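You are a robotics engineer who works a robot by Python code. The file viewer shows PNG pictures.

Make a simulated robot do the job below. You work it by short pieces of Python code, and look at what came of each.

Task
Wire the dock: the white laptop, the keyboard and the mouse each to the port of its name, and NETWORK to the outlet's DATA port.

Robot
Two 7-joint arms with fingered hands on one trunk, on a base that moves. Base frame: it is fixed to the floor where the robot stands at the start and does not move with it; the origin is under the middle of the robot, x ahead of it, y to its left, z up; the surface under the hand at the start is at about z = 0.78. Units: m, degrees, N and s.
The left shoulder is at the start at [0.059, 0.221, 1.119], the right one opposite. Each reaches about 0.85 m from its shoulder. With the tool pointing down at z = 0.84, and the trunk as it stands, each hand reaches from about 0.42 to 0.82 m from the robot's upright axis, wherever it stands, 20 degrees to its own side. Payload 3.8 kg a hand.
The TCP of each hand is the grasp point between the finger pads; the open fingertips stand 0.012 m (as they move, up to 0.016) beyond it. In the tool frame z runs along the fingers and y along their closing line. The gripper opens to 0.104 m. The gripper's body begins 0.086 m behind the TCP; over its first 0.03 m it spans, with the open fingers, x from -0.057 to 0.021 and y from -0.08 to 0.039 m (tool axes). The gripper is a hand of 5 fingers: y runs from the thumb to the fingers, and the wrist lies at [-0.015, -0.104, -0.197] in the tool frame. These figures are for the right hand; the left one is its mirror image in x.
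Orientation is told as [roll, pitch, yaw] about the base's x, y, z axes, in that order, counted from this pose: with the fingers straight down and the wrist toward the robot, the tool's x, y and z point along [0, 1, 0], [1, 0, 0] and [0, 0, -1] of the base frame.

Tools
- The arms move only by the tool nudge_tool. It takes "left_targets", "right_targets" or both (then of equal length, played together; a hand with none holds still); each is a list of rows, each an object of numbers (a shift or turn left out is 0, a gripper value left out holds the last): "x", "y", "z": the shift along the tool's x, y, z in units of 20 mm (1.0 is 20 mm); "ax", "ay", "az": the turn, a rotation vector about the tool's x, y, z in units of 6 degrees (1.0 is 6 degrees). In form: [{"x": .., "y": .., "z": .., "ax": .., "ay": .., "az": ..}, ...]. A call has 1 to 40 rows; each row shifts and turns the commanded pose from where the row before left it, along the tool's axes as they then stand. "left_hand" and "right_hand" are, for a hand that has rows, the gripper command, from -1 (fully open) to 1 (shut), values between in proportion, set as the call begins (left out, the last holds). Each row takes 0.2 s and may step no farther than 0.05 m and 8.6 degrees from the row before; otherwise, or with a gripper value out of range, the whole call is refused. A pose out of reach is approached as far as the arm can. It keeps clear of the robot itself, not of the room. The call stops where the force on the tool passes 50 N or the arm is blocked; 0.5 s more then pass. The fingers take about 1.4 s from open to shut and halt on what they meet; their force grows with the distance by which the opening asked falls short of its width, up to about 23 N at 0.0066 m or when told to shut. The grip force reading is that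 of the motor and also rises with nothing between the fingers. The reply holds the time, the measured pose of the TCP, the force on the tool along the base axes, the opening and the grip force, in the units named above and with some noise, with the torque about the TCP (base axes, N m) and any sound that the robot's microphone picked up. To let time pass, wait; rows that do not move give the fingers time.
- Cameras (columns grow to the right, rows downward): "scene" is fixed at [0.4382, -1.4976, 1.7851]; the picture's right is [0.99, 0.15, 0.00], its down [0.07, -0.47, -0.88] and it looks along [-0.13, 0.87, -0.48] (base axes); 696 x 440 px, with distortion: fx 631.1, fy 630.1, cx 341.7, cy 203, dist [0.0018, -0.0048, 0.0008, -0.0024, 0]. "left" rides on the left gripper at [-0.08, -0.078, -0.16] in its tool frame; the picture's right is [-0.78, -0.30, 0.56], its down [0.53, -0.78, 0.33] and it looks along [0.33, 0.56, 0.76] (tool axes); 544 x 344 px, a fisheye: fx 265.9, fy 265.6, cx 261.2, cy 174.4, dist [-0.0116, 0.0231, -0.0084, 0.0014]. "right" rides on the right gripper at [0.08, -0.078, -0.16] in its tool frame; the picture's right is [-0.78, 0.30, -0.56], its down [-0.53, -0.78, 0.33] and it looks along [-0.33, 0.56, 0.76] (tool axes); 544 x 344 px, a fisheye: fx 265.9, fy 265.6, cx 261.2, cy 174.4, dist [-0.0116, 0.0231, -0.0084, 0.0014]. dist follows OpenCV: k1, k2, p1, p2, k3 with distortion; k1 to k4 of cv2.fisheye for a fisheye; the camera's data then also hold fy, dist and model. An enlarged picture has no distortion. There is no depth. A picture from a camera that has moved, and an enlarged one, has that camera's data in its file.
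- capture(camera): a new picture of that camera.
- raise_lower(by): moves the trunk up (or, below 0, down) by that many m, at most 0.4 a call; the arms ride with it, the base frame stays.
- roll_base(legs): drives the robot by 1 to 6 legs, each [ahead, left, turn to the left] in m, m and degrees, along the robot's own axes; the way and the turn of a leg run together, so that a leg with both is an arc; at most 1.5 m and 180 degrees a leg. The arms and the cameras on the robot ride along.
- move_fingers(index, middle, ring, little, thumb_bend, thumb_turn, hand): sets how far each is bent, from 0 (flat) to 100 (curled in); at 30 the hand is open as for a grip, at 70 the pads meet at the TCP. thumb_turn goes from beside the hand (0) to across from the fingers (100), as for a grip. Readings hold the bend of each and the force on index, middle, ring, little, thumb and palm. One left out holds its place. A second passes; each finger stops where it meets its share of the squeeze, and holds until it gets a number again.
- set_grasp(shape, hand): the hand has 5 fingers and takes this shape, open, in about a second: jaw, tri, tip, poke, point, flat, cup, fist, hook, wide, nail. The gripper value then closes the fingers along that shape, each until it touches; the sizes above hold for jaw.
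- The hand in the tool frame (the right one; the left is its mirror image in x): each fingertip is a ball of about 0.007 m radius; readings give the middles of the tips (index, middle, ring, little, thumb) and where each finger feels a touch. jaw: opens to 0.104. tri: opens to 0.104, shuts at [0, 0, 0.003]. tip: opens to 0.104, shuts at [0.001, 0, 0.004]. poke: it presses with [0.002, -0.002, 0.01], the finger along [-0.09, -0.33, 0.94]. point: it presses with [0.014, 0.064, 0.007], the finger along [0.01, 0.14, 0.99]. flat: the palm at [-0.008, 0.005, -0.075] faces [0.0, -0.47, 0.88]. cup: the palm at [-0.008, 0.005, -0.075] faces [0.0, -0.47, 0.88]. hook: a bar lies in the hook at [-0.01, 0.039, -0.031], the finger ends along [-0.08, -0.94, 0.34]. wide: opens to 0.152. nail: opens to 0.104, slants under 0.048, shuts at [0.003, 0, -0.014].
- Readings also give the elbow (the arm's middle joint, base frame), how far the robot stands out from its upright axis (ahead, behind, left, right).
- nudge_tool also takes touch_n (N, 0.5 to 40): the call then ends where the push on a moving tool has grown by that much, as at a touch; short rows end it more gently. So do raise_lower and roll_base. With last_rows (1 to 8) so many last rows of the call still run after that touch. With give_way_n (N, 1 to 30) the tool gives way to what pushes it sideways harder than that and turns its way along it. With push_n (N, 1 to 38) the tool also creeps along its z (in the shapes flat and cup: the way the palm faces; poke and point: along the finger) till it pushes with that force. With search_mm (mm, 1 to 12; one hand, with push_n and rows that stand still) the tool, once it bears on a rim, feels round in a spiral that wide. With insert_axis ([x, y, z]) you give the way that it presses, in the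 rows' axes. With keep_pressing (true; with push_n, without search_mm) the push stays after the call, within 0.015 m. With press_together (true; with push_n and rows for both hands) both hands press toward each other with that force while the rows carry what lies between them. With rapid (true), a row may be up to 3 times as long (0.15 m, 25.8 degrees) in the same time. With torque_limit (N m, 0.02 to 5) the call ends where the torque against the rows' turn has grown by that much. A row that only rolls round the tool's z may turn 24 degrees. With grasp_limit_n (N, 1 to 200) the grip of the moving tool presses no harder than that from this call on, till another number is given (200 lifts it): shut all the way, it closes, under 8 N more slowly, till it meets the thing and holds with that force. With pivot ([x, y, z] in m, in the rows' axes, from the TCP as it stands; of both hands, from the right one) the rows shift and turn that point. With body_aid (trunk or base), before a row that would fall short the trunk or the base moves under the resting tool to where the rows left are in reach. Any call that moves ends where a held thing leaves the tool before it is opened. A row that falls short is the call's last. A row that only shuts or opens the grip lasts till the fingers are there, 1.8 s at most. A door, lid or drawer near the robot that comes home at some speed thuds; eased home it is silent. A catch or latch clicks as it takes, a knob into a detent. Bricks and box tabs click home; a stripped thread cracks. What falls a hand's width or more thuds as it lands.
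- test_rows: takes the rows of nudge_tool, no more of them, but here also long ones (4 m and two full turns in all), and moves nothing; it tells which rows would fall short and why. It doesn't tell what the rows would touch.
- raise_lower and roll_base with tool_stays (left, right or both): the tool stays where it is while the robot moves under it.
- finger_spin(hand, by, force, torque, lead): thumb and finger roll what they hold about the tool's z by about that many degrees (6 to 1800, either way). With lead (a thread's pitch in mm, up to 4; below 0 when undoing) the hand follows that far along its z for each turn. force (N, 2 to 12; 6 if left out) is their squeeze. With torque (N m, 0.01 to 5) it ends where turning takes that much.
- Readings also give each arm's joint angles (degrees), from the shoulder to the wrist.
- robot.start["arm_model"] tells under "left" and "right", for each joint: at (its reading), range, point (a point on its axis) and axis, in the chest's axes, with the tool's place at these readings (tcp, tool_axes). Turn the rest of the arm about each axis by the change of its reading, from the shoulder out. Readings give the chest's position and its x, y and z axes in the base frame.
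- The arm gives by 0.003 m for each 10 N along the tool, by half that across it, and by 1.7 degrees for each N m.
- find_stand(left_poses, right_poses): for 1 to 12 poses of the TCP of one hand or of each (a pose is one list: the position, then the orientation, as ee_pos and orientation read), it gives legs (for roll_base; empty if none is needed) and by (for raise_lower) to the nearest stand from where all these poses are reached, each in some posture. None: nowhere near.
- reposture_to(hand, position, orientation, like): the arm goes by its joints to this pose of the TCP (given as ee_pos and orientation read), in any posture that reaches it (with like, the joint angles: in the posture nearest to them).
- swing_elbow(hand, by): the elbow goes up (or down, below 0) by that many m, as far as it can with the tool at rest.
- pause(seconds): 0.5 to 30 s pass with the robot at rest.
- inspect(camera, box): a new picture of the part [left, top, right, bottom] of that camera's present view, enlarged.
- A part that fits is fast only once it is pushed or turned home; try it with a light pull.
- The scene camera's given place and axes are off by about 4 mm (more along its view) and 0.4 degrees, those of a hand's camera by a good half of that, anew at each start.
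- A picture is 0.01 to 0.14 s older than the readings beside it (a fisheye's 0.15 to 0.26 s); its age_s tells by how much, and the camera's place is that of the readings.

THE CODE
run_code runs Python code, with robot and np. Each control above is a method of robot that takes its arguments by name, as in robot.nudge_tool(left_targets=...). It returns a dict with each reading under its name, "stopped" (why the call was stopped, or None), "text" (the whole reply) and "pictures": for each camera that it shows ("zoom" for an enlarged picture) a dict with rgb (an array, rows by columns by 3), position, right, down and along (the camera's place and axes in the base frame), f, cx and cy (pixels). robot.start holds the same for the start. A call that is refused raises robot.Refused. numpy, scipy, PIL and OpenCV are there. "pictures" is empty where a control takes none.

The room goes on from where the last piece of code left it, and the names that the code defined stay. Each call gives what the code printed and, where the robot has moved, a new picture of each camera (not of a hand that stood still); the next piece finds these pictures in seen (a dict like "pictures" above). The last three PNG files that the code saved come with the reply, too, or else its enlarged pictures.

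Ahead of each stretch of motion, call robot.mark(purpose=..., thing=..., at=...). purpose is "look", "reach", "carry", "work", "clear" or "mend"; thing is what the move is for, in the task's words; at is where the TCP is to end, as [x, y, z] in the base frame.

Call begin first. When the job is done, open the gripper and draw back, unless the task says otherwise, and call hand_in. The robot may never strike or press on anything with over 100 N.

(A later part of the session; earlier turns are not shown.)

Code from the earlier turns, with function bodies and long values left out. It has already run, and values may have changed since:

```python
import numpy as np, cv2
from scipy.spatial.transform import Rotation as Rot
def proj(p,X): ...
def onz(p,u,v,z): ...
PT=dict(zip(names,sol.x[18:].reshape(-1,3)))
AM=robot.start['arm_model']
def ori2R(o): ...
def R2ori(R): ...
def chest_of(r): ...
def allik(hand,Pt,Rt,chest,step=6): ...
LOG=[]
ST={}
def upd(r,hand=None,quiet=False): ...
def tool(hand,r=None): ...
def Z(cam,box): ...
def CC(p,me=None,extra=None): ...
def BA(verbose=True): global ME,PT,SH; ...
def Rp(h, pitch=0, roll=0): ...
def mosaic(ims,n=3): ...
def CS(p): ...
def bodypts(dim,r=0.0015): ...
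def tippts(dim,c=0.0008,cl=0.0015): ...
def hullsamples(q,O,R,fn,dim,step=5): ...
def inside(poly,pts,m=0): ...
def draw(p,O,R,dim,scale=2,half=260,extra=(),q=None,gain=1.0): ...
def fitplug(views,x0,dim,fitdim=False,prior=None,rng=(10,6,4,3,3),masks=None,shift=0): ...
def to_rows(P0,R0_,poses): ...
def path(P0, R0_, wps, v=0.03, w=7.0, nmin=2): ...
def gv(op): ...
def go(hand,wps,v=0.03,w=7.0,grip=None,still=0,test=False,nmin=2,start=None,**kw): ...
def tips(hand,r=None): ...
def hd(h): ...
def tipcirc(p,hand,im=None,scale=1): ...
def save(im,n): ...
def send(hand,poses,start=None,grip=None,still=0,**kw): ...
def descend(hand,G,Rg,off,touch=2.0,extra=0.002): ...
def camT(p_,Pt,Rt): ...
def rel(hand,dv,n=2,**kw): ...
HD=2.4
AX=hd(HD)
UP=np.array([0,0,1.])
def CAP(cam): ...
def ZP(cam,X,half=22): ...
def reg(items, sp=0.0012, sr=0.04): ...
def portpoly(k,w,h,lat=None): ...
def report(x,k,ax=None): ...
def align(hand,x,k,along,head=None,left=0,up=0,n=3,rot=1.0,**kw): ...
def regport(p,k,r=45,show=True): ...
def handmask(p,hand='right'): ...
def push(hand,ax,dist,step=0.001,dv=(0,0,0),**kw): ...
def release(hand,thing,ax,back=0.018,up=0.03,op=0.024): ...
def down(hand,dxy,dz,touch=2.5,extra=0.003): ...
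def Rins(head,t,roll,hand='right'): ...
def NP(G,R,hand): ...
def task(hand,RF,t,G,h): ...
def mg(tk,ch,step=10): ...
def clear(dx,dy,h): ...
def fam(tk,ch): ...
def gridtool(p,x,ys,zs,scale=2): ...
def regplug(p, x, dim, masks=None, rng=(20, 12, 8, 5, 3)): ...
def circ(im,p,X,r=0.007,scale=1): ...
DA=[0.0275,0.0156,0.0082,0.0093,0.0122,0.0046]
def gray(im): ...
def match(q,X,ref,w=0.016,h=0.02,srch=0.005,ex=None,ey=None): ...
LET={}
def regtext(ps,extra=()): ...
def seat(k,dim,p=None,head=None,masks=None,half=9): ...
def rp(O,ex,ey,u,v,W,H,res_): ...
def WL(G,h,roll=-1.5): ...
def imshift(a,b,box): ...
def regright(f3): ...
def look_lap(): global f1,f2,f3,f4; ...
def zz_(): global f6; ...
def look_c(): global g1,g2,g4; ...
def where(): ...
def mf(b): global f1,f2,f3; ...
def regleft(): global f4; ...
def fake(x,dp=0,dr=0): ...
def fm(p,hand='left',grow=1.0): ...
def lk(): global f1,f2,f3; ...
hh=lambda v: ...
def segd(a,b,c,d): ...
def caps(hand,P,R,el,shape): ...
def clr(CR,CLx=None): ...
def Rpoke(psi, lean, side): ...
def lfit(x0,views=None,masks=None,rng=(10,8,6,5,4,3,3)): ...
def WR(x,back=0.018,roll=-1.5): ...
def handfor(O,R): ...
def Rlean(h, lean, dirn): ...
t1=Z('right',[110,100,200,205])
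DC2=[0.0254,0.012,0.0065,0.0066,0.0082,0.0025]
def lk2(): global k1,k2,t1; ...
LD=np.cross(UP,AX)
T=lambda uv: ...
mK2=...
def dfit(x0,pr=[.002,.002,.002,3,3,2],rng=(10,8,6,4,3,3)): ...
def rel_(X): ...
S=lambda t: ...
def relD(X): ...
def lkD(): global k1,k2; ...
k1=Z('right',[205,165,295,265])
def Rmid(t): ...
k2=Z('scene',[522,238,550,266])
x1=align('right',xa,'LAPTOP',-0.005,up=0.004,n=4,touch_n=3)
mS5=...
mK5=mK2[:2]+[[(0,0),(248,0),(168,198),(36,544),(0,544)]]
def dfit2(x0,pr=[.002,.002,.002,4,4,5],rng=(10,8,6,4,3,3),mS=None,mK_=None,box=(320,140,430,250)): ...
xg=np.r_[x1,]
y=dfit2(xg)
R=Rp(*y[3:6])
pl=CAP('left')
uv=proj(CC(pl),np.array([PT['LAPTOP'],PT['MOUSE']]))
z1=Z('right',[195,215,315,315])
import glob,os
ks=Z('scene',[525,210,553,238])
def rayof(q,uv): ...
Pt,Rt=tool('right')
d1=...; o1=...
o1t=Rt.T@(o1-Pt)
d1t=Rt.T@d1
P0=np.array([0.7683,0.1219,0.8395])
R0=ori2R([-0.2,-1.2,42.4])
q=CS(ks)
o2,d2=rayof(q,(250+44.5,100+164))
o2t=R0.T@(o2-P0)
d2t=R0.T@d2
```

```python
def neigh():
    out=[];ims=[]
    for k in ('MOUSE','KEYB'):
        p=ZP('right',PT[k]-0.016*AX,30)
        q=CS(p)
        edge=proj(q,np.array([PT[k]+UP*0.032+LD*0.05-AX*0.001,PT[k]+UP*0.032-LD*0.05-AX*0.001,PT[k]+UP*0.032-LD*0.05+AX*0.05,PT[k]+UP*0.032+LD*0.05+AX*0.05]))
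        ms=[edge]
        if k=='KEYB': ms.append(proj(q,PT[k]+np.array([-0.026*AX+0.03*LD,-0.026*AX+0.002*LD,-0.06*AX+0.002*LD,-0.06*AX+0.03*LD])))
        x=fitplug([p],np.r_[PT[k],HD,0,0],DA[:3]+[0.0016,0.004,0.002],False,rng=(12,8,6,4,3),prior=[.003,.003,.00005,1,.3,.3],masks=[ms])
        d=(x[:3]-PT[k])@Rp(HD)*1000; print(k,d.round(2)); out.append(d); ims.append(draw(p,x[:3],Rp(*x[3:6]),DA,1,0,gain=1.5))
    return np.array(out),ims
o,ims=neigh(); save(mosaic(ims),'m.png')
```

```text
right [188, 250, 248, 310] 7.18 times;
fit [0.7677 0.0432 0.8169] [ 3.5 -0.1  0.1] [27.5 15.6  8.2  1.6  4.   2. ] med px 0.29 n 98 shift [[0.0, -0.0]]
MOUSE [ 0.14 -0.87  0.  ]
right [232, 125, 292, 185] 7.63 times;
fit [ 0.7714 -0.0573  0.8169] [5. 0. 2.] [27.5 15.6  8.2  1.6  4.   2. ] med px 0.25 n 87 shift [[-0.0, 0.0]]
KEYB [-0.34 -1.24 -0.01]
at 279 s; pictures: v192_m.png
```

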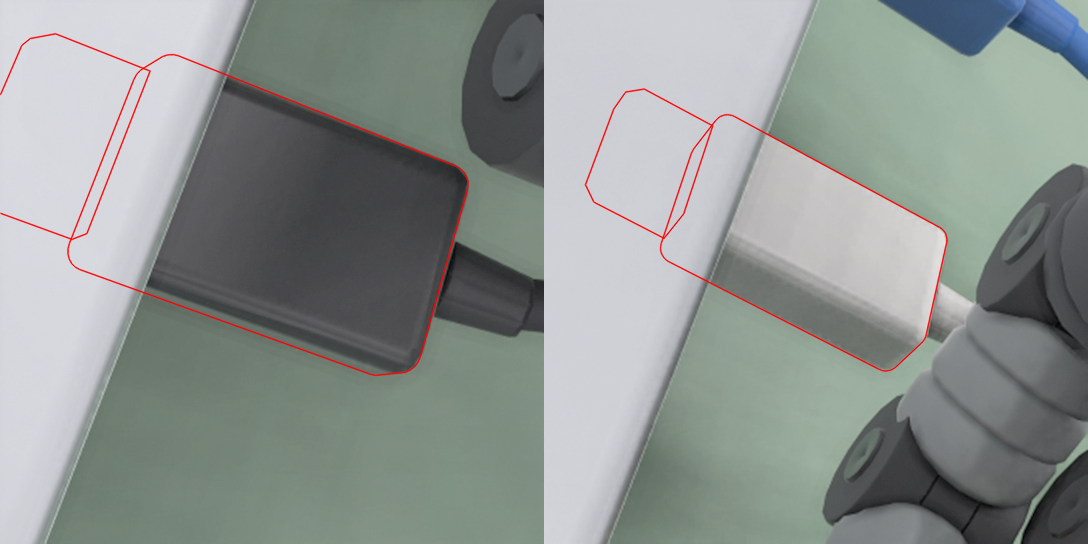

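```python
pk=ZP('right',PT['KEYB']-0.016*AX,30); print(pk['shot'],t1['shot'],k1['shot'],SH.get(pk['shot']))
sk=ZP('scene',PT['KEYB']-0.014*AX,9)
q=CS(pk); k='KEYB'
edge=proj(q,np.array([PT[k]+UP*0.032+LD*0.05-AX*0.001,PT[k]+UP*0.032-LD*0.05-AX*0.001,PT[k]+UP*0.032-LD*0.05+AX*0.05,PT[k]+UP*0.032+LD*0.05+AX*0.05]))
dim=DA[:3]+[0.0016,0.004,0.002]
x=fitplug([pk,sk],np.r_[PT[k]-LD*0.001,HD+2,0,0],dim,False,rng=(8,6,4,3),prior=[.003,.003,.003,3,3,3],masks=[[edge],None])
print(((x[:3]-PT[k])@Rp(HD)*1000).round(2))
save(mosaic([draw(pk,x[:3],Rp(*x[3:6]),dim,1,0,gain=1.0),draw(sk,x[:3],Rp(*x[3:6]),dim,2,272,[portpoly(k,0.0135,0.0058)])]),'m.png')
x=fitplug([pk,sk],np.r_[PT[k]-LD*0.001,HD+2,0,0],dim,True,rng=(8,6,4,3),prior=[.003,.003,.003,3,3,3],masks=[[edge],None])
print(((x[:3]-PT[k])@Rp(HD)*1000).round(2))
print({k:v[0] for k,v in LET.items()})
```

```text
right [232, 125, 292, 185] 7.63 times;
('right', np.float64(0.796), np.float64(0.074), np.float64(0.972)) ('right', np.float64(0.796), np.float64(0.074), np.float64(0.972)) ('right', np.float64(0.796), np.float64(0.074), np.float64(0.972)) [-0.0003  0.0009 -0.0004  0.      0.      0.0001]
scene [533, 260, 551, 278] 14.75 times
fit [ 0.7714 -0.0569  0.8173] [6.1 1.1 2. ] [27.5 15.6  8.2  1.6  4.   2. ] med px 0.29 n 178 shift [[-0.0, -0.0], [-0.0, -0.0]]
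[-0.38 -0.85  0.41]
fit [ 0.7713 -0.0569  0.8173] [6.1 1.2 1.3] [27.5 15.4  8.3  1.6  4.   2. ] med px 0.22 n 178 shift [[-0.0, -0.0], [-0.0, -0.0]]
[-0.43 -0.85  0.43]
{'D': array([0.809 , 0.0202, 0.8493]), 'O': array([0.8097, 0.0038, 0.8493]), 'C': array([ 0.8104, -0.0122,  0.8493]), 'K': array([ 0.811 , -0.0286,  0.8493])}
at 279 s; pictures: v193_m.png
```

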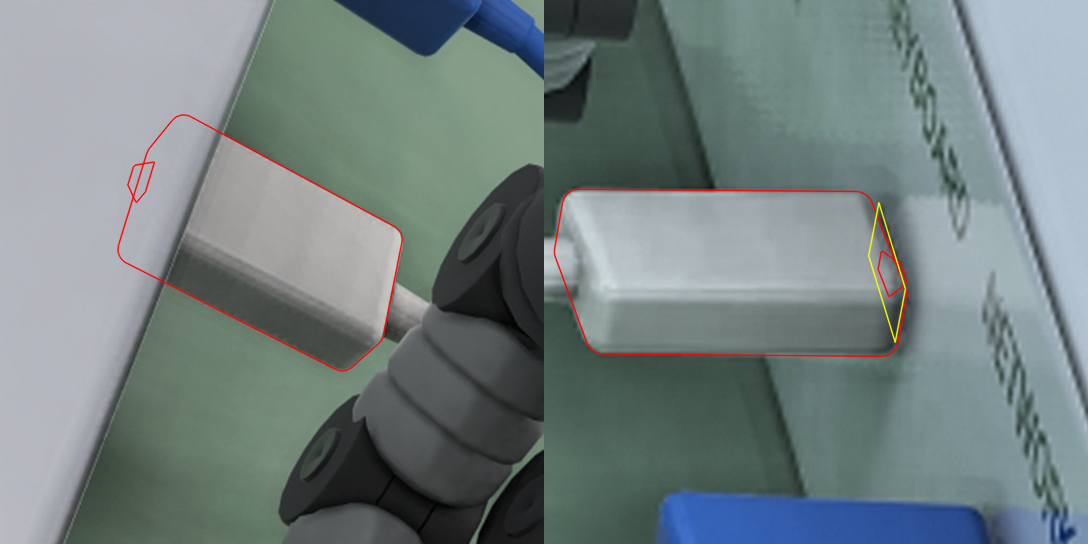

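```python
print({k:v for k,v in k1.items() if k not in('rgb','tR')}.keys(), k1.get('age_s'),k2.get('age_s'))
r=upd(robot.pause(seconds=0.5),'right')
lk2(); print(k1.get('age_s'),k2.get('age_s'))
y=dfit2(y)
```

```text
dict_keys(['position', 'right', 'down', 'along', 'f', 'cx', 'cy', 'age_s', 'cam', 'tP', 'shot']) 0.202 0.067
right t 279.2 stop None pos [0.7383, -0.007, 0.8069] ori [7.6, -1.1, -89.5] F [0.3, 0.5, 0.2] T [0.03, -0.01, 0.0] open 0.0075 grip 12.8 ff [10.2, 0.1, 0.0, 0.1, 10.2, 0.0] q [94.5, 29.7, -102.9, 63.1, -113.0, 103.3, -30.0]
right [124, 87, 228, 203] 4.12 times;
D 0.97; O 0.97; C 0.97; K 0.97; reg [-0.08  1.55 -0.96] [0.   0.   0.01] [ 0.4  0.2  0.   0.1 -0.2 -0.1 -0.3 -0.2]
right [205, 165, 295, 265] 5.15 times;
scene [527, 246, 555, 274] 14.75 times
0.176 0.109
fit [ 0.7593 -0.007   0.821 ] [-1.   0.3  8.3] [25.4 12.   6.5  6.6  8.2  2.5] med px 0.26 n 116 shift [[0.1, 0.1], [0.6, 0.0]]
tip rel port: along -3.8 left -1.0 up 4.2 | heading -3.4 pitch 0.3 roll 8.3
at 279 s; pictures: scene, v194_n.png
```

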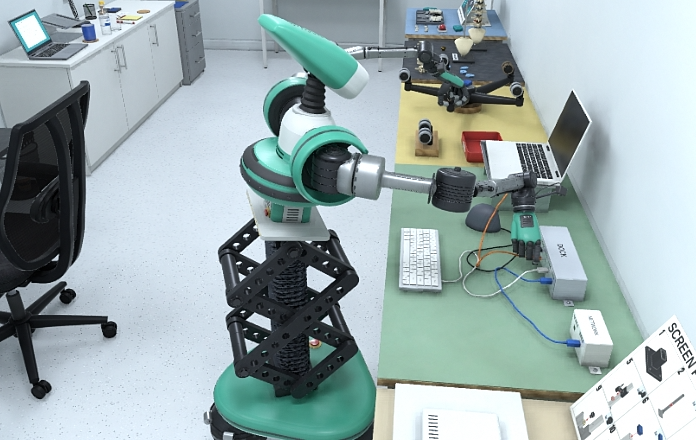

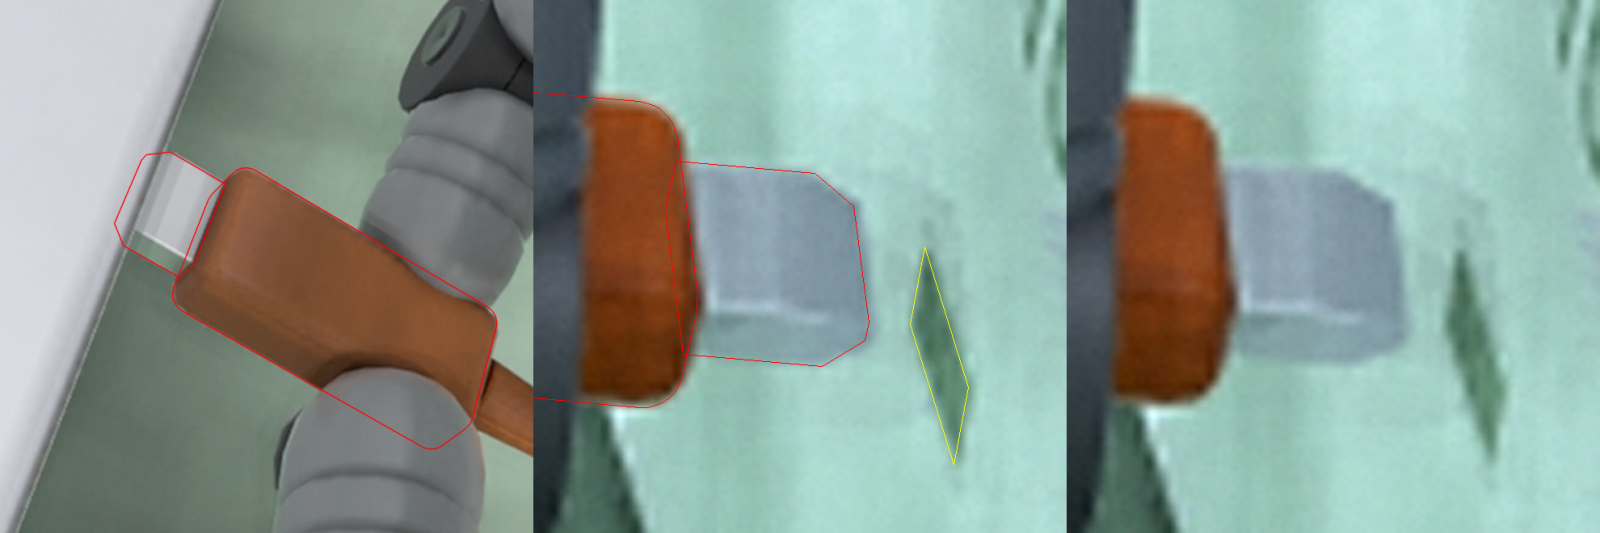

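```python
def align2(hand,x,k,along,head=None,left=0,up=0,n=3,roll=0,pitch=0,still=5,**kw):
    head=HD if head is None else head
    Rc=Rp(*x[3:6]); tip=x[:3]+Rc@[x[9],0,0]; D=Rp(head,pitch,roll)@Rc.T
    tip2=PT[k]+AX*along+LD*left+UP*up; Pt,Rt=tool(hand); P2=tip2+D@(Pt-tip)
    _,poses=path(Pt,Rt,[(P2,D@Rt)],v=0.012,w=4,nmin=n)
    r=send(hand,poses,still=still,**kw)
    Rn=D@Rc; e=Rot.from_matrix(Rn).as_euler('ZYX',degrees=True)
    return np.r_[tip2-Rn@[x[9],0,0],e[0],-e[1],e[2]]
robot.mark(purpose='carry',thing='laptop cable plug',at=(tool('right')[0]+AX*0.002-UP*0.004).tolist())
x1=align2('right',y,'LAPTOP',-0.0018,head=HD-1.5,left=-0.0003,up=0.00015,roll=1.0,n=4,touch_n=3)
lk2()
save(mosaic([k1['rgb'],k2['rgb']]),'m.png'); print(x1)
```

```text
right t 281.2 stop None pos [0.7381, -0.011, 0.8029] ori [2.4, -6.6, -86.9] F [0.2, -0.7, -0.4] T [0.04, 0.02, -0.04] open 0.0071 grip 13.0 ff [10.2, 0.0, 0.1, 0.0, 10.6, 0.0] q [93.8, 24.3, -104.9, 54.4, -112.9, 105.8, -38.0]
  rows 9 err mm [-2.1 -2.1 -0.3] deg [1.6  4.73 0.09]
   ['right_mean force: [-0.16, -0.74, 0.16]', 'right_touch: [[0.0052, 0.0057, -0.0133], -, -, -, [0.0037, -0.0061, -0.016]]']
right [140, 72, 244, 188] 4.13 times;
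D 0.97; O 0.97; C 0.97; K 0.97; reg [ 0.88 -0.01 -0.87] [ 0.   -0.    0.02] [ 0.8  0.3  0.1  0.1 -0.4 -0.1 -0.7 -0.4]
right [205, 165, 295, 265] 5.15 times;
scene [527, 246, 555, 274] 14.75 times
[ 0.7612 -0.0064  0.8171  0.9    -0.      1.    ]
at 281 s; pictures: scene, right, v195_m.png
```

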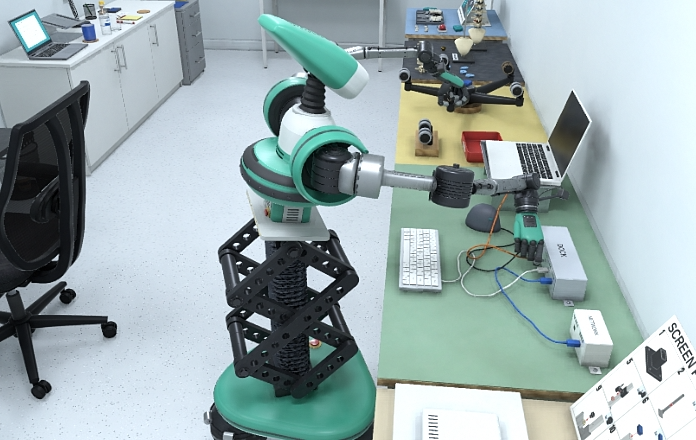

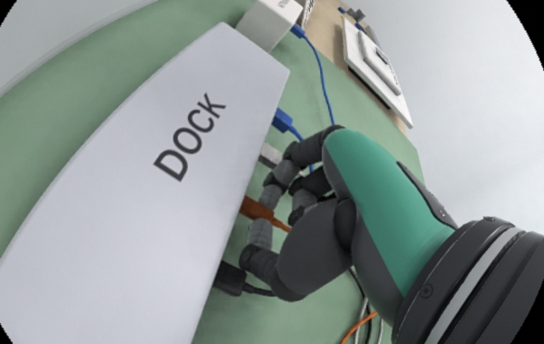

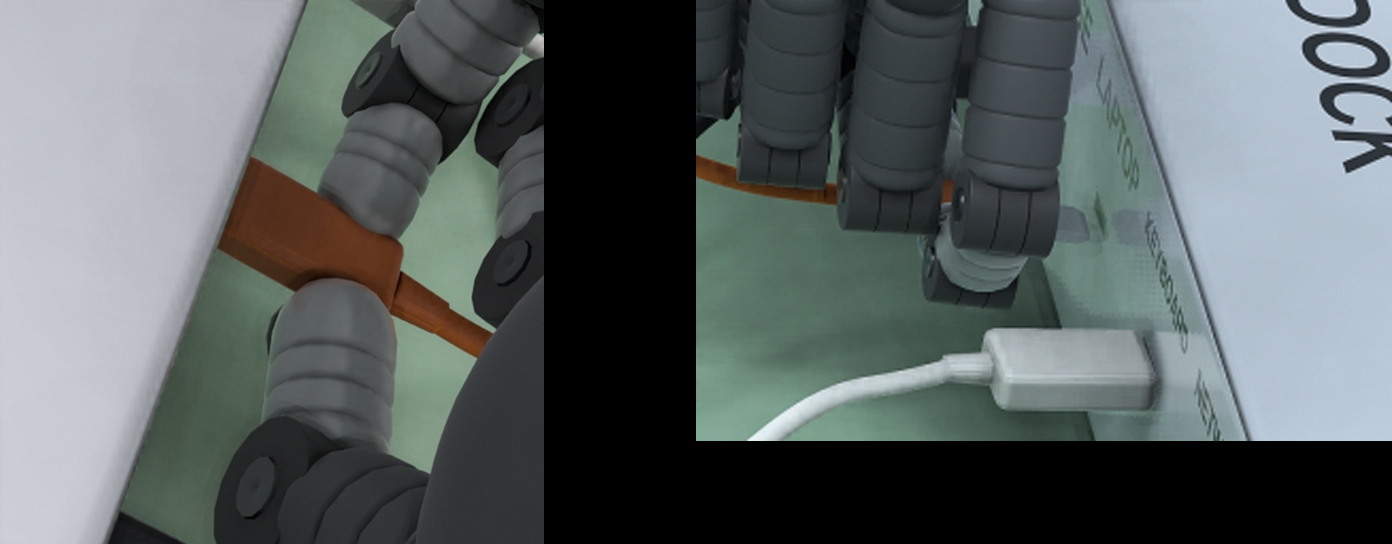

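```python
Pt,Rt=tool('right'); Rd=ori2R([7.5,-8.4,-87]); Pd=Pt+np.array([0.004,0.002,0])
qn=np.array(ST['right_joint angles']); c,A=chest_of(ST)
for nm,(P_,R_) in (('now',(Pt,Rt)),('want',(Pd,Rd))):
  for dz in (0,0.05,0.1):
    o=[x for x in allik('right',P_,R_,(c+UP*dz,A),5) if np.abs(x[1]-qn).max()<60]
    print(nm,dz)
    for mg,q,el in sorted(o,key=lambda x:x[2][2]): print('   ',round(mg),q.round(0),el.round(3))
rows=to_rows(Pt,Rt,[(Pd,Rd)]); print(robot.test_rows(right_targets=rows)['text'])
```

```text
now 0
    4 [  66.   37.  -63.   83. -160.  105.  -80.] [ 0.47  -0.205  0.992]
    9 [  70.   39.  -69.   83. -155.  104.  -77.] [ 0.476 -0.208  1.007]
    13 [  75.   40.  -76.   83. -150.  102.  -74.] [ 0.481 -0.209  1.022]
    14 [  79.   40.  -82.   83. -146.  101.  -71.] [ 0.486 -0.21   1.037]
    16 [  84.   41.  -89.   83. -142.   99.  -69.] [ 0.49  -0.209  1.052]
    18 [  88.   41.  -95.   83. -137.   97.  -66.] [ 0.494 -0.207  1.067]
    20 [  93.   40. -102.   83. -133.   95.  -64.] [ 0.497 -0.203  1.083]
    23 [  97.   39. -108.   83. -129.   92.  -62.] [ 0.499 -0.199  1.098]
    25 [ 101.   38. -114.   83. -125.   90.  -60.] [ 0.501 -0.193  1.113]
    27 [ 105.   36. -120.   83. -121.   87.  -58.] [ 0.502 -0.186  1.127]
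    21 [ 109.   34. -126.   83. -118.   85.  -57.] [ 0.502 -0.179  1.141]
    16 [ 112.   32. -131.   83. -114.   82.  -55.] [ 0.502 -0.17   1.154]
    11 [ 115.   30. -136.   83. -110.   79.  -54.] [ 0.5   -0.16   1.166]
    6 [ 118.   27. -141.   83. -107.   76.  -53.] [ 0.498 -0.149  1.178]
    1 [ 120.   24. -146.   83. -103.   73.  -52.] [ 0.496 -0.138  1.189]
now 0.05
    0 [  61.   35.  -62.   78. -164.  100.  -79.] [ 0.459 -0.196  1.02 ]
    5 [  65.   36.  -68.   78. -159.   99.  -76.] [ 0.466 -0.199  1.033]
    9 [  69.   37.  -74.   78. -155.   98.  -73.] [ 0.473 -0.2    1.046]
    13 [  73.   38.  -80.   78. -151.   97.  -70.] [ 0.478 -0.2    1.06 ]
    18 [  77.   38.  -87.   78. -146.   95.  -68.] [ 0.484 -0.199  1.074]
    22 [  81.   38.  -93.   78. -142.   93.  -65.] [ 0.489 -0.197  1.088]
    24 [  85.   38.  -99.   78. -138.   91.  -63.] [ 0.493 -0.194  1.102]
    26 [  89.   37. -106.   78. -134.   89.  -61.] [ 0.497 -0.189  1.115]
    28 [  93.   36. -112.   78. -130.   87.  -59.] [ 0.5   -0.184  1.129]
    29 [  97.   35. -118.   78. -126.   85.  -57.] [ 0.502 -0.177  1.142]
    24 [ 100.   33. -123.   78. -122.   82.  -55.] [ 0.503 -0.17   1.155]
    18 [ 104.   31. -129.   78. -119.   80.  -54.] [ 0.504 -0.161  1.167]
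    13 [ 106.   29. -134.   78. -115.   77.  -53.] [ 0.504 -0.152  1.179]
    8 [ 109.   26. -139.   78. -111.   74.  -51.] [ 0.504 -0.142  1.19 ]
    4 [ 111.   24. -143.   78. -107.   72.  -50.] [ 0.502 -0.131  1.2  ]
now 0.1
    4 [  63.   33.  -72.   71. -160.   93.  -72.] [ 0.462 -0.186  1.071]
    8 [  67.   34.  -78.   71. -156.   92.  -70.] [ 0.468 -0.187  1.083]
    13 [  70.   34.  -84.   71. -151.   91.  -67.] [ 0.474 -0.186  1.095]
    17 [  74.   35.  -90.   71. -147.   89.  -65.] [ 0.48  -0.184  1.107]
    21 [  78.   34.  -96.   71. -143.   88.  -63.] [ 0.485 -0.181  1.119]
    25 [  82.   34. -102.   71. -139.   86.  -61.] [ 0.49  -0.177  1.132]
    29 [  85.   33. -108.   71. -135.   84.  -59.] [ 0.494 -0.172  1.144]
    33 [  88.   32. -114.   71. -131.   82.  -57.] [ 0.497 -0.166  1.155]
    28 [  92.   31. -119.   71. -127.   80.  -55.] [ 0.5   -0.159  1.167]
    22 [  95.   29. -125.   71. -123.   78.  -53.] [ 0.502 -0.151  1.178]
    17 [  97.   27. -130.   71. -119.   75.  -52.] [ 0.503 -0.143  1.188]
    12 [ 100.   25. -135.   71. -116.   73.  -51.] [ 0.503 -0.134  1.198]
    7 [ 102.   23. -140.   71. -112.   70.  -50.] [ 0.503 -0.124  1.207]
    2 [ 104.   20. -145.   71. -108.   68.  -49.] [ 0.502 -0.113  1.216]
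want 0
    3 [  69.   38.  -70.   85. -161.  104.  -74.] [ 0.473 -0.207  1.001]
    8 [  73.   39.  -76.   85. -156.  103.  -71.] [ 0.479 -0.209  1.016]
    12 [  78.   40.  -83.   85. -152.  101.  -68.] [ 0.485 -0.209  1.031]
    15 [  82.   40.  -89.   85. -147.  100.  -66.] [ 0.489 -0.208  1.047]
    17 [  87.   40.  -96.   85. -143.   98.  -63.] [ 0.493 -0.205  1.062]
    19 [  92.   40. -102.   85. -139.   96.  -61.] [ 0.497 -0.201  1.078]
    21 [  96.   39. -109.   85. -135.   94.  -58.] [ 0.499 -0.197  1.093]
    24 [ 100.   37. -115.   85. -131.   91.  -56.] [ 0.501 -0.19   1.108]
    26 [ 104.   36. -121.   85. -127.   89.  -54.] [ 0.502 -0.183  1.122]
    21 [ 108.   34. -126.   85. -123.   86.  -52.] [ 0.503 -0.175  1.136]
    15 [ 111.   32. -132.   85. -119.   83.  -51.] [ 0.502 -0.166  1.15 ]
    10 [ 114.   29. -137.   85. -116.   81.  -49.] [ 0.501 -0.156  1.162]
    6 [ 117.   26. -141.   85. -112.   78.  -48.] [ 0.499 -0.145  1.174]
    1 [ 119.   24. -146.   85. -109.   75.  -47.] [ 0.496 -0.133  1.185]
want 0.05
    3 [  67.   37.  -75.   79. -161.   98.  -70.] [ 0.47  -0.199  1.04 ]
    8 [  71.   37.  -81.   79. -156.   97.  -67.] [ 0.476 -0.199  1.054]
    12 [  76.   38.  -87.   79. -152.   96.  -65.] [ 0.482 -0.198  1.068]
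    16 [  80.   38.  -94.   79. -148.   94.  -62.] [ 0.487 -0.195  1.082]
    20 [  84.   37. -100.   79. -144.   93.  -59.] [ 0.492 -0.192  1.096]
    24 [  88.   36. -106.   79. -140.   91.  -57.] [ 0.496 -0.187  1.11 ]
    26 [  92.   35. -112.   79. -136.   89.  -55.] [ 0.499 -0.181  1.124]
    28 [  96.   34. -118.   79. -132.   87.  -53.] [ 0.502 -0.174  1.137]
    24 [  99.   32. -123.   79. -128.   84.  -51.] [ 0.503 -0.166  1.15 ]
    18 [ 102.   30. -129.   79. -124.   82.  -49.] [ 0.504 -0.158  1.162]
    13 [ 105.   28. -134.   79. -120.   79.  -47.] [ 0.504 -0.148  1.174]
    8 [ 108.   26. -139.   79. -117.   77.  -46.] [ 0.504 -0.137  1.185]
    4 [ 110.   23. -143.   79. -113.   74.  -45.] [ 0.502 -0.126  1.195]
want 0.1
    3 [  65.   33.  -79.   72. -161.   92.  -67.] [ 0.465 -0.185  1.077]
    7 [  69.   34.  -85.   72. -157.   91.  -64.] [ 0.472 -0.184  1.089]
    11 [  73.   34.  -91.   72. -153.   90.  -62.] [ 0.478 -0.182  1.101]
    15 [  77.   34.  -97.   72. -149.   89.  -59.] [ 0.483 -0.178  1.113]
    19 [  80.   33. -102.   72. -145.   87.  -57.] [ 0.488 -0.174  1.125]
    23 [  84.   32. -108.   72. -141.   86.  -55.] [ 0.492 -0.169  1.137]
    27 [  87.   31. -114.   72. -137.   84.  -52.] [ 0.496 -0.163  1.149]
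    27 [  90.   30. -120.   72. -133.   82.  -51.] [ 0.499 -0.156  1.161]
    22 [  93.   28. -125.   72. -129.   80.  -49.] [ 0.501 -0.148  1.172]
    17 [  96.   26. -130.   72. -125.   78.  -47.] [ 0.502 -0.139  1.182]
    12 [  99.   24. -135.   72. -121.   75.  -45.] [ 0.503 -0.129  1.192]
    7 [ 101.   22. -140.   72. -118.   73.  -44.] [ 0.502 -0.119  1.201]
    2 [ 103.   19. -145.   72. -114.   70.  -43.] [ 0.501 -0.109  1.21 ]
every row is in reach
right fingertips at the last pose, as now bent (base frame): [[0.746, -0.018, 0.818], [0.728, 0.002, 0.859], [0.711, 0.003, 0.864], [0.699, 0.005, 0.869], [0.744, 0.003, 0.818]]
at 281 s; pictures: scene
```

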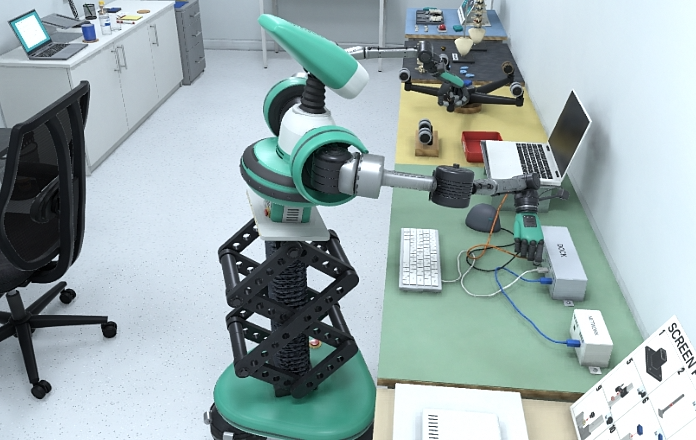

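```python
m=robot.start['arm_model']['right']
def fk(q,ch):
    ax=[np.array(a)/np.linalg.norm(a) for a in m['axis']]; pt=np.array(m['point']); R=np.eye(3); t=np.zeros(3); J=[]
    for i in range(7):
        J.append((R@pt[i]+t,R@ax[i]))
        Ri=Rot.from_rotvec(ax[i]*np.radians(q[i]-m['at'][i])).as_matrix(); t=t+R@(pt[i]-Ri@pt[i]); R=R@Ri
    c,A=ch
    return c+A@(R@np.array(m['tcp'])+t),A@R@np.array(m['tool_axes']).T,[(c+A@p,A@a) for p,a in J]
ch=chest_of(ST)
P_,R_,J=fk(qn,ch); print(P_,R2ori(R_)); 
for p,a in J: print(p.round(3),a.round(2))
for r in LOG[-5:]:
    if 'right_joint angles' in r:
        P_,R_,J=fk(r['right_joint angles'],chest_of(r)); print(r['time_s'],r['right_joint angles'],P_.round(4),np.round(R2ori(R_),1),r['right_ee_pos'],r['right_orientation'],r['chest position'],r['right_elbow'],r['robot x, y, heading'])
print(AM['right']['tcp'],AM['right']['at'])
```

```text
[ 0.7397 -0.0112  0.8033] [   5.5099   -2.1201 -129.2726]
[ 0.183 -0.086  1.119] [ 0.41 -0.91  0.  ]
[ 0.211 -0.149  1.119] [-0.1  -0.04 -0.99]
[ 0.298 -0.15   1.11 ] [ 1.   -0.01 -0.1 ]
[ 0.501 -0.123  1.082] [0.09 0.3  0.95]
[ 0.584 -0.059  1.053] [ 0.56  0.77 -0.3 ]
[0.709 0.113 0.987] [-0.79  0.4  -0.46]
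[0.713 0.076 0.947] [ 0.07 -0.69 -0.72]
272.2 [100.2, 41.7, -105.4, 74.3, -99.1, 38.9, -158.7] [0.7682 0.1216 0.8403] [ 0.  0. -0.] [0.7683, 0.1219, 0.8395] [-0.2, -1.2, 42.4] [0.0826, 0.0383, 1.1277] [0.4966, -0.2103, 1.1158] [0.0675, 0.0288, 24.1]
277.3 [96.9, 34.5, -103.7, 72.7, -114.9, 102.6, -32.2] [ 0.7318 -0.0104  0.821 ] [   5.8    5.3 -124.4] [0.7306, -0.0094, 0.8215] [7.7, -1.2, -82.6] [0.0853, 0.0371, 1.1256] [0.5011, -0.1716, 1.1019] [0.0675, 0.0288, 24.1]
278.7 [94.5, 29.7, -102.9, 63.0, -113.0, 103.3, -30.0] [ 0.7391 -0.0087  0.807 ] [   5.8    5.1 -131.5] [0.7383, -0.007, 0.807] [7.6, -1.1, -89.5] [0.0852, 0.0371, 1.1256] [0.5015, -0.1468, 1.0885] [0.0675, 0.0288, 24.1]
279.2 [94.5, 29.7, -102.9, 63.1, -113.0, 103.3, -30.0] [ 0.7388 -0.0082  0.8069] [   5.7    5.1 -131.4] [0.7383, -0.007, 0.8069] [7.6, -1.1, -89.5] [0.0853, 0.0371, 1.1256] [0.5015, -0.1468, 1.0885] [0.0675, 0.0288, 24.1]
281.2 [93.8, 24.3, -104.9, 54.4, -112.9, 105.8, -38.0] [ 0.7397 -0.0112  0.8033] [   5.5   -2.1 -129.3] [0.7381, -0.011, 0.8029] [2.4, -6.6, -86.9] [0.0853, 0.0371, 1.1256] [0.4981, -0.1201, 1.0844] [0.0675, 0.0288, 24.1]
[0.4461, -0.1707, 0.0403] [87.52, 50.99, -44.56, 123.39, -112.92, 107.74, -123.26]
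at 281 s; pictures: none, as the robot has not moved
```

```python
R0=np.array([[0,1,0],[1,0,0],[0,0,-1]],float).T
import types,dis,builtins
used={}
def walk(co,nm):
    for ins in dis.get_instructions(co):
        if ins.opname=='LOAD_GLOBAL': used.setdefault(ins.argval,set()).add(nm)
    for c_ in co.co_consts:
        if isinstance(c_,types.CodeType): walk(c_,nm)
for nm,f in list(globals().items()):
    if isinstance(f,types.FunctionType) and f.__globals__ is globals(): walk(f.__code__,nm)
for k_,v in used.items():
    g=globals().get(k_)
    if k_ in globals() and not callable(g) and not isinstance(g,types.ModuleType): print(k_,type(g).__name__,sorted(v)[:6])
P_,R_,J=fk(qn,chest_of(ST)); print(P_,R2ori(R_))
```

```text
robot Robot ['CAP', 'Z', 'ZA', 'go', 'mf', 'release']
ray ndarray ['onplane', 'onz', 'tri']
E0 ndarray ['C0']
cams list ['BA', 'C0']
_n list ['save']
R0 ndarray ['R2ori', 'ori2R']
m dict ['fk']
AM dict ['allik', 'ik']
_c dict ['allik']
CH0 tuple ['chest_at']
best NoneType ['show']
LOG list ['upd']
ST dict ['mf', 'push', 'tips', 'tool', 'upd', 'where']
ME dict ['BA', 'CC']
OB dict ['BA', 'addport']
PT dict ['BA', 'align', 'align2', 'neigh', 'portpoly', 'regleft']
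FIX list ['BA']
EDG list ['overlay']
SH dict ['CS', 'reg', 'regplug']
_d ndarray ['bodypts', 'fn']
LAT ndarray ['match', 'portpoly']
UP ndarray ['Rpoke', 'align', 'align2', 'lfit', 'neigh', 'portpoly']
AX ndarray ['align2', 'match', 'neigh', 'report']
HD float ['align', 'align2', 'neigh', 'seat']
Pt ndarray ['gridtool']
Rt ndarray ['Rmid', 'gridtool']
RES float ['match']
LET dict ['lk2', 'regtext']
Gk ndarray ['rel_']
a_ ndarray ['rel_', 'where']
l_ ndarray ['rel_', 'where']
fo ndarray ['WL']
l2 dict ['regright']
f3 dict ['lfit', 'lk', 'look_lap', 'mf', 'zz_']
f6 dict ['zz_']
f1 dict ['lfit', 'mf', 'zz_']
g4 dict ['look_c']
xc ndarray ['where']
APX ndarray ['where']
inR ndarray ['Rlean', 'handfor']
inO ndarray ['handfor']
f2 dict ['lfit', 'mf']
f4 dict ['regleft']
mS list ['lfit']
mL list ['lfit']
mR list ['lfit']
DC list ['lfit']
LAT2 ndarray ['lfit']
CL list ['clr']
fd ndarray ['Rpoke']
t1 dict ['lk2']
k1 dict ['dfit', 'dfit2', 'lkD']
k2 dict ['dfit', 'dfit2', 'lkD']
DC2 list ['dfit', 'dfit2']
mK2 list ['dfit']
mS2 list ['dfit']
APD ndarray ['relD']
aD ndarray ['relD']
lD ndarray ['relD']
Rh ndarray ['Rmid']
mK5 list ['dfit2']
mS5 list ['dfit2']
LD ndarray ['align2', 'neigh']
DA list ['neigh']
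used dict ['walk']
[ 0.7397 -0.0112  0.8033] [  2.4484  -6.4785 -86.9481]
at 281 s; pictures: none, as the robot has not moved
```

```python
lk2()
x0=np.r_[PT['LAPTOP']-AX*0.0098-LD*0.002,HD,-5,3]
mK6=mK2[:2]+[[(0,0),(310,0),(218,240),(106,544),(0,544)]]
mS6=[[(255,0),(385,0),(366,170),(364,300),(255,300)],[(0,0),(243,0),(243,440),(0,440)],[(235,203),(265,203),(265,300),(235,300)]]
y=dfit2(x0,mS=mS6,mK_=mK6,box=(330,160,440,270),rng=(16,10,8,6,4,3,3))
```

```text
right [140, 71, 244, 187] 4.13 times;
D 0.97; O 0.97; C 0.97; K 0.97; reg [ 1.06 -0.59 -0.55] [ 0.   -0.    0.02] [ 0.9  0.3  0.1  0.1 -0.5 -0.2 -0.8 -0.4]
right [205, 165, 295, 265] 5.15 times;
scene [527, 246, 555, 274] 14.75 times
fit [ 0.7609 -0.0072  0.8149] [ 2.4 -3.9  1.9] [25.4 12.   6.5  6.6  8.2  2.5] med px 0.06 n 66 shift [[-0.0, 0.0], [0.0, -0.0]]
tip rel port: along -2.1 left -0.9 up -2.5 | heading 0.0 pitch -3.9 roll 1.9
at 281 s; pictures: v196_n.png
```

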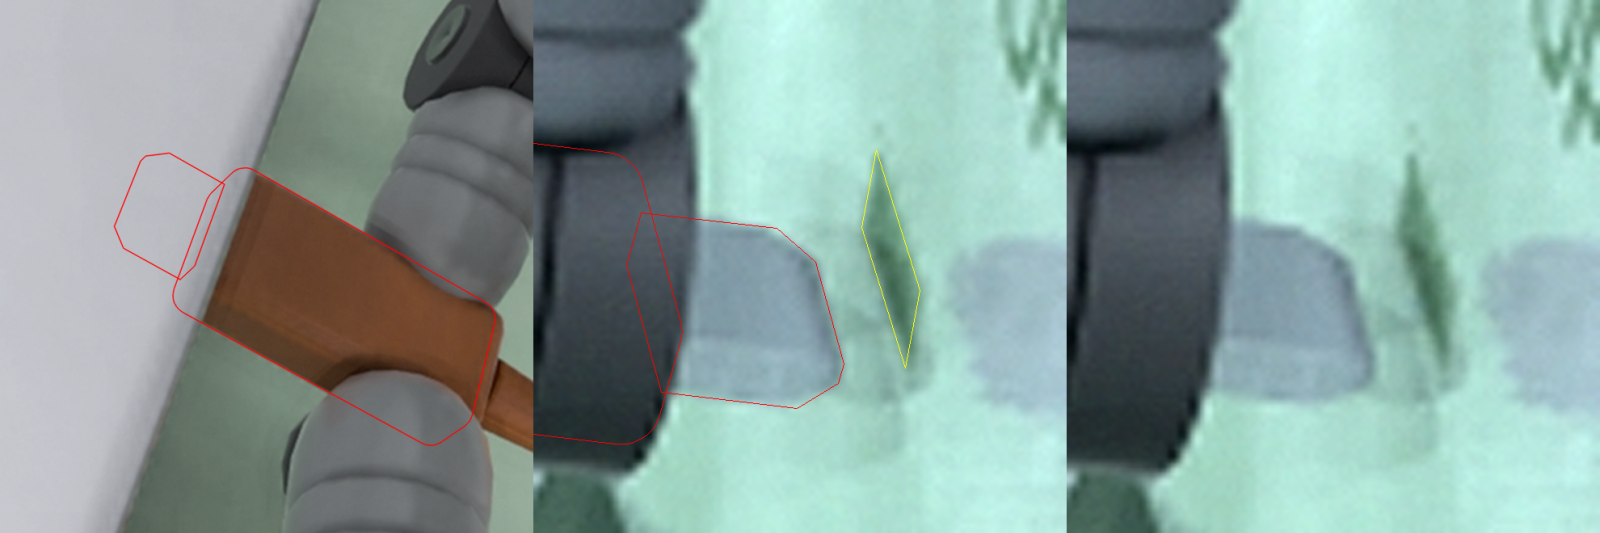

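```python
def ray(p,u,v):
    d=np.array(p['along'])+np.array(p['right'])*(u-p['cx'])/p['f']+np.array(p['down'])*(v-p['cy'])/p.get('fy',p['f']); return np.array(p['position']),d/np.linalg.norm(d)
z2=Z('right',[195,215,315,315])
o,ims=neigh()
save(mosaic([(255*(z1['rgb']/255.)**0.6).astype(np.uint8),(255*(z2['rgb']/255.)**0.6).astype(np.uint8),ims[0]]),'m.png')
Pt,Rt=tool('right'); print(((Pt+Rt@np.array([0,-0.0315,-0.020])-PT['LAPTOP'])@Rp(HD)*1000).round(1))
```

```text
right [195, 215, 315, 315] 4.01 times;
right [193, 245, 253, 305] 7.36 times;
fit [0.7676 0.0444 0.8169] [ 2.5 -0.  -0. ] [27.5 15.6  8.2  1.6  4.   2. ] med px 0.26 n 103 shift [[0.0, -0.0]]
MOUSE [0.09 0.34 0.  ]
right [235, 124, 295, 184] 7.63 times;
fit [ 0.7708 -0.0565  0.8169] [4.5 0.  1.6] [27.5 15.6  8.2  1.6  4.   2. ] med px 0.29 n 69 shift [[-0.0, 0.0]]
KEYB [-0.97 -0.45 -0.  ]
[-33.   29.9   2.2]
at 281 s; pictures: v197_m.png
```

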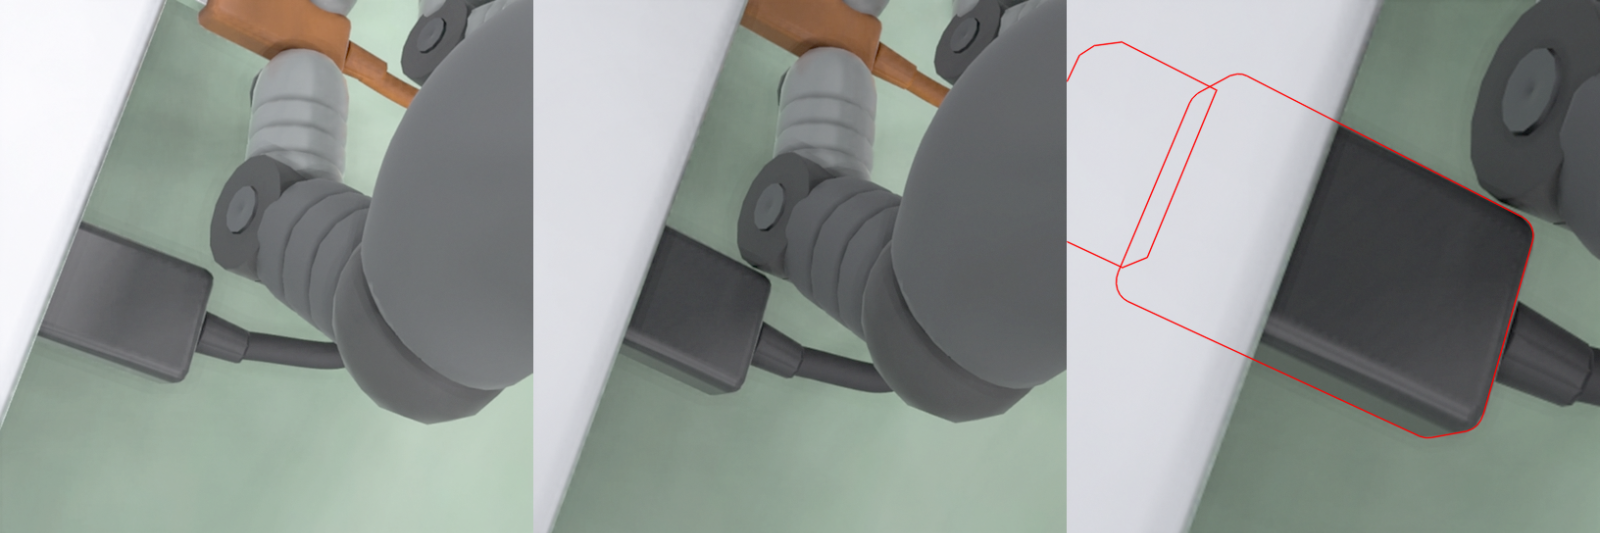

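```python
ya=y.copy(); ya[:3]+=-AX*0.0002+UP*0.0001
robot.mark(purpose='carry',thing='laptop cable plug',at=(tool('right')[0]+AX*0.0015+UP*0.001).tolist())
x1=align2('right',ya,'LAPTOP',-0.0009,head=HD+1.5,left=0.0,up=0.0,roll=3.0,pitch=-0.5,n=3,touch_n=3)
lk2()
save(mosaic([k1['rgb'],k2['rgb']]),'m.png'); print(x1)
```

```text
right t 283.0 stop None pos [0.7406, -0.0089, 0.8052] ori [5.3, -5.2, -86.0] F [-1.5, -0.7, -0.5] T [0.0, 0.0, 0.01] open 0.0071 grip 13.3 ff [10.5, 0.0, 0.1, 0.1, 10.9, 0.0] q [94.4, 27.0, -105.0, 59.6, -114.3, 104.0, -35.0]
  rows 8 err mm [0.3 1.6 1.7] deg [ 0.29  0.56 -0.23]
   ['right_mean force: [-0.52, -0.25, 0.07]', 'right_touch: [[0.005, 0.0058, -0.0144], -, -, -, [0.004, -0.0061, -0.0159]]']
right [140, 75, 244, 191] 4.15 times;
D 0.97; O 0.97; C 0.97; K 0.98; reg [-0.13 -0.16  0.11] [-0.  0.  0.] [ 0.  -0.  -0.   0.  -0.   0.   0.  -0.1]
right [205, 165, 295, 265] 5.15 times;
scene [527, 246, 555, 274] 14.75 times
[ 0.7621 -0.0065  0.817   3.9    -0.5     3.    ]
at 283 s; pictures: scene, right, v198_m.png
```

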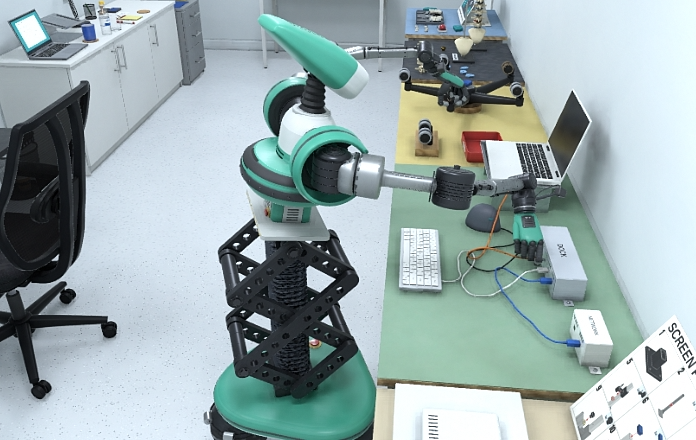

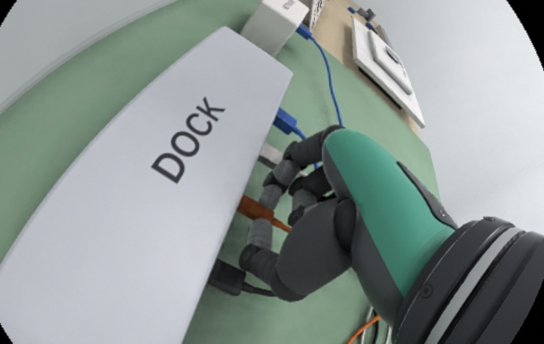

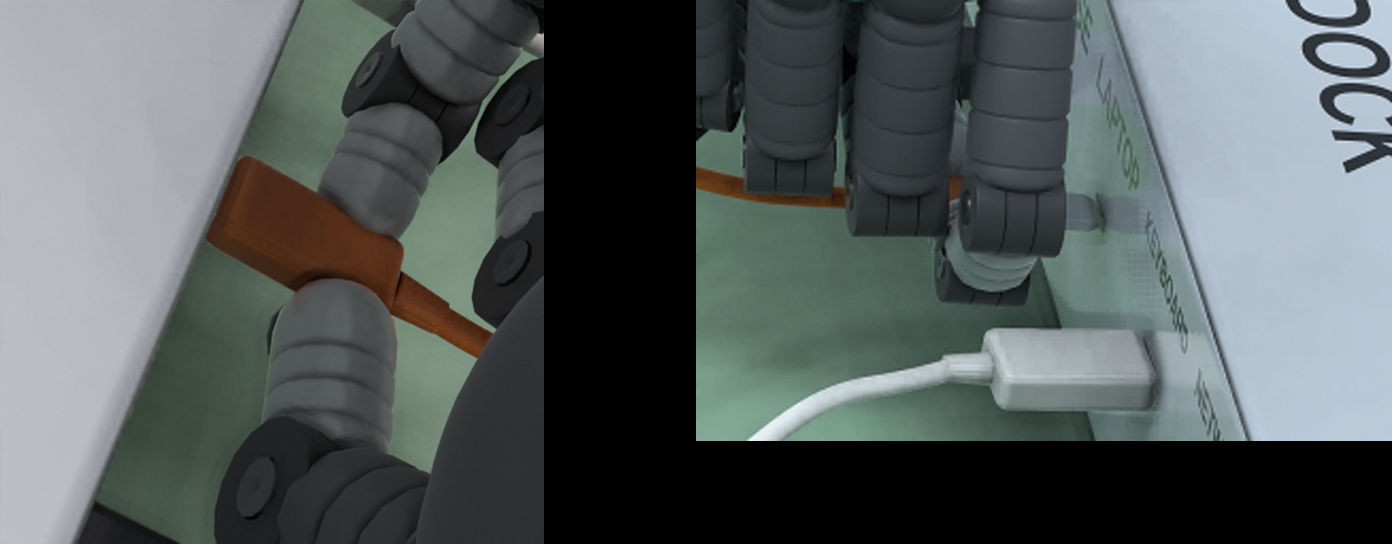

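```python
mK7=mK2[:2]+[[(0,0),(305,0),(204,240),(78,544),(0,544)]]
mS7=[[(265,0),(385,0),(371,170),(371,300),(265,300)],[(0,0),(250,0),(250,440),(0,440)],[(240,198),(275,198),(275,300),(240,300)]]
y=dfit2(x1,mS=mS7,mK_=mK7,box=(340,160,440,260),rng=(10,8,6,4,3,3),pr=[.002,.002,.002,3,3,2])
o,ims=neigh()
```

```text
fit [ 0.7624 -0.0064  0.8169] [ 4.1 -0.5  3.6] [25.4 12.   6.5  6.6  8.2  2.5] med px 0.15 n 72 shift [[0.0, 0.0], [0.0, -0.0]]
tip rel port: along -0.6 left 0.1 up -0.0 | heading 1.7 pitch -0.5 roll 3.6
right [194, 247, 254, 307] 7.33 times;
fit [0.7674 0.0443 0.8169] [ 3.4 -0.  -0.1] [27.5 15.6  8.2  1.6  4.   2. ] med px 0.26 n 119 shift [[-0.0, 0.0]]
MOUSE [-0.08  0.24 -0.  ]
right [239, 127, 299, 187] 7.63 times;
fit [ 0.7706 -0.0565  0.8169] [ 4.8 -0.   1.7] [27.5 15.6  8.2  1.6  4.   2. ] med px 0.3 n 68 shift [[-0.0, 0.0]]
KEYB [-1.17 -0.44 -0.  ]
at 283 s; pictures: v199_n.png
```

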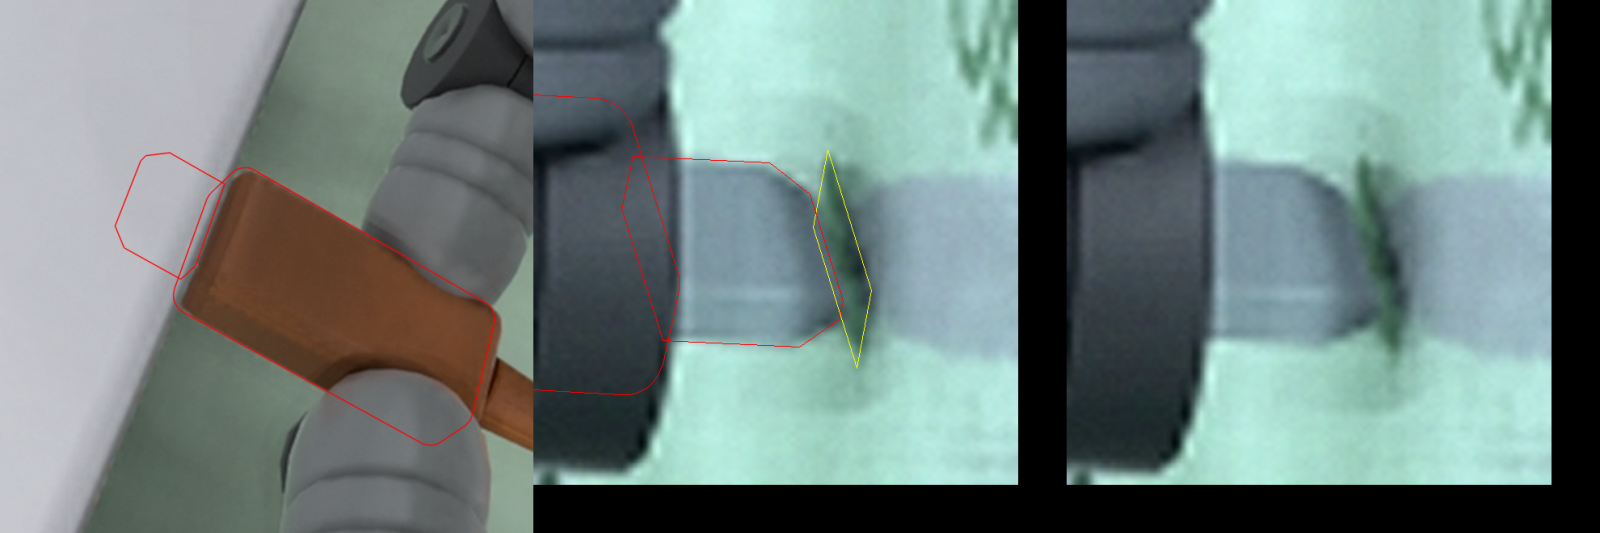

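```python
robot.mark(purpose='work',thing='laptop cable plug',at=(tool('right')[0]+AX*0.0072).tolist())
r=push('right',AX,0.004,step=0.0005,touch_n=4,still=4)
lk2()
xg=y.copy(); xg[:3]+=AX*0.003
save(mosaic([k1['rgb'],cv2.resize(k2['rgb'][150:286,320:456],None,fx=4,fy=4,interpolation=cv2.INTER_CUBIC)]),'m.png')
```

```text
right t 285.6 stop None pos [0.7425, -0.009, 0.8037] ori [5.4, -5.2, -86.0] F [-3.5, -1.0, 0.9] T [0.03, -0.02, 0.01] open 0.0071 grip 12.9 ff [10.9, 0.0, 0.0, 0.0, 11.4, 0.0] q [94.3, 26.5, -105.0, 58.5, -114.4, 103.7, -35.6]
  rows 12 err mm [-2.1 -0.3 -1.5] deg [ 0.01 -0.1   0.01]
   ['right_mean force: [-3.31, -0.97, 0.29]', 'right_touch: [[0.005, 0.0057, -0.0137], -, -, -, [0.0028, -0.0063, -0.0159]]']
  moved 1.9 tips [0.0051, 0.0099, -0.0137] [0.0038, -0.0109, -0.0166]
right [143, 80, 247, 196] 4.19 times;
D 0.97; O 0.97; C 0.97; K 0.97; reg [-0.2   0.46 -0.96] [0. 0. 0.] [ 0.3  0.  -0.   0.1 -0.1 -0.  -0.2 -0.1]
right [205, 165, 295, 265] 5.15 times;
scene [527, 246, 555, 274] 14.75 times
at 286 s; pictures: scene, v200_m.png
```

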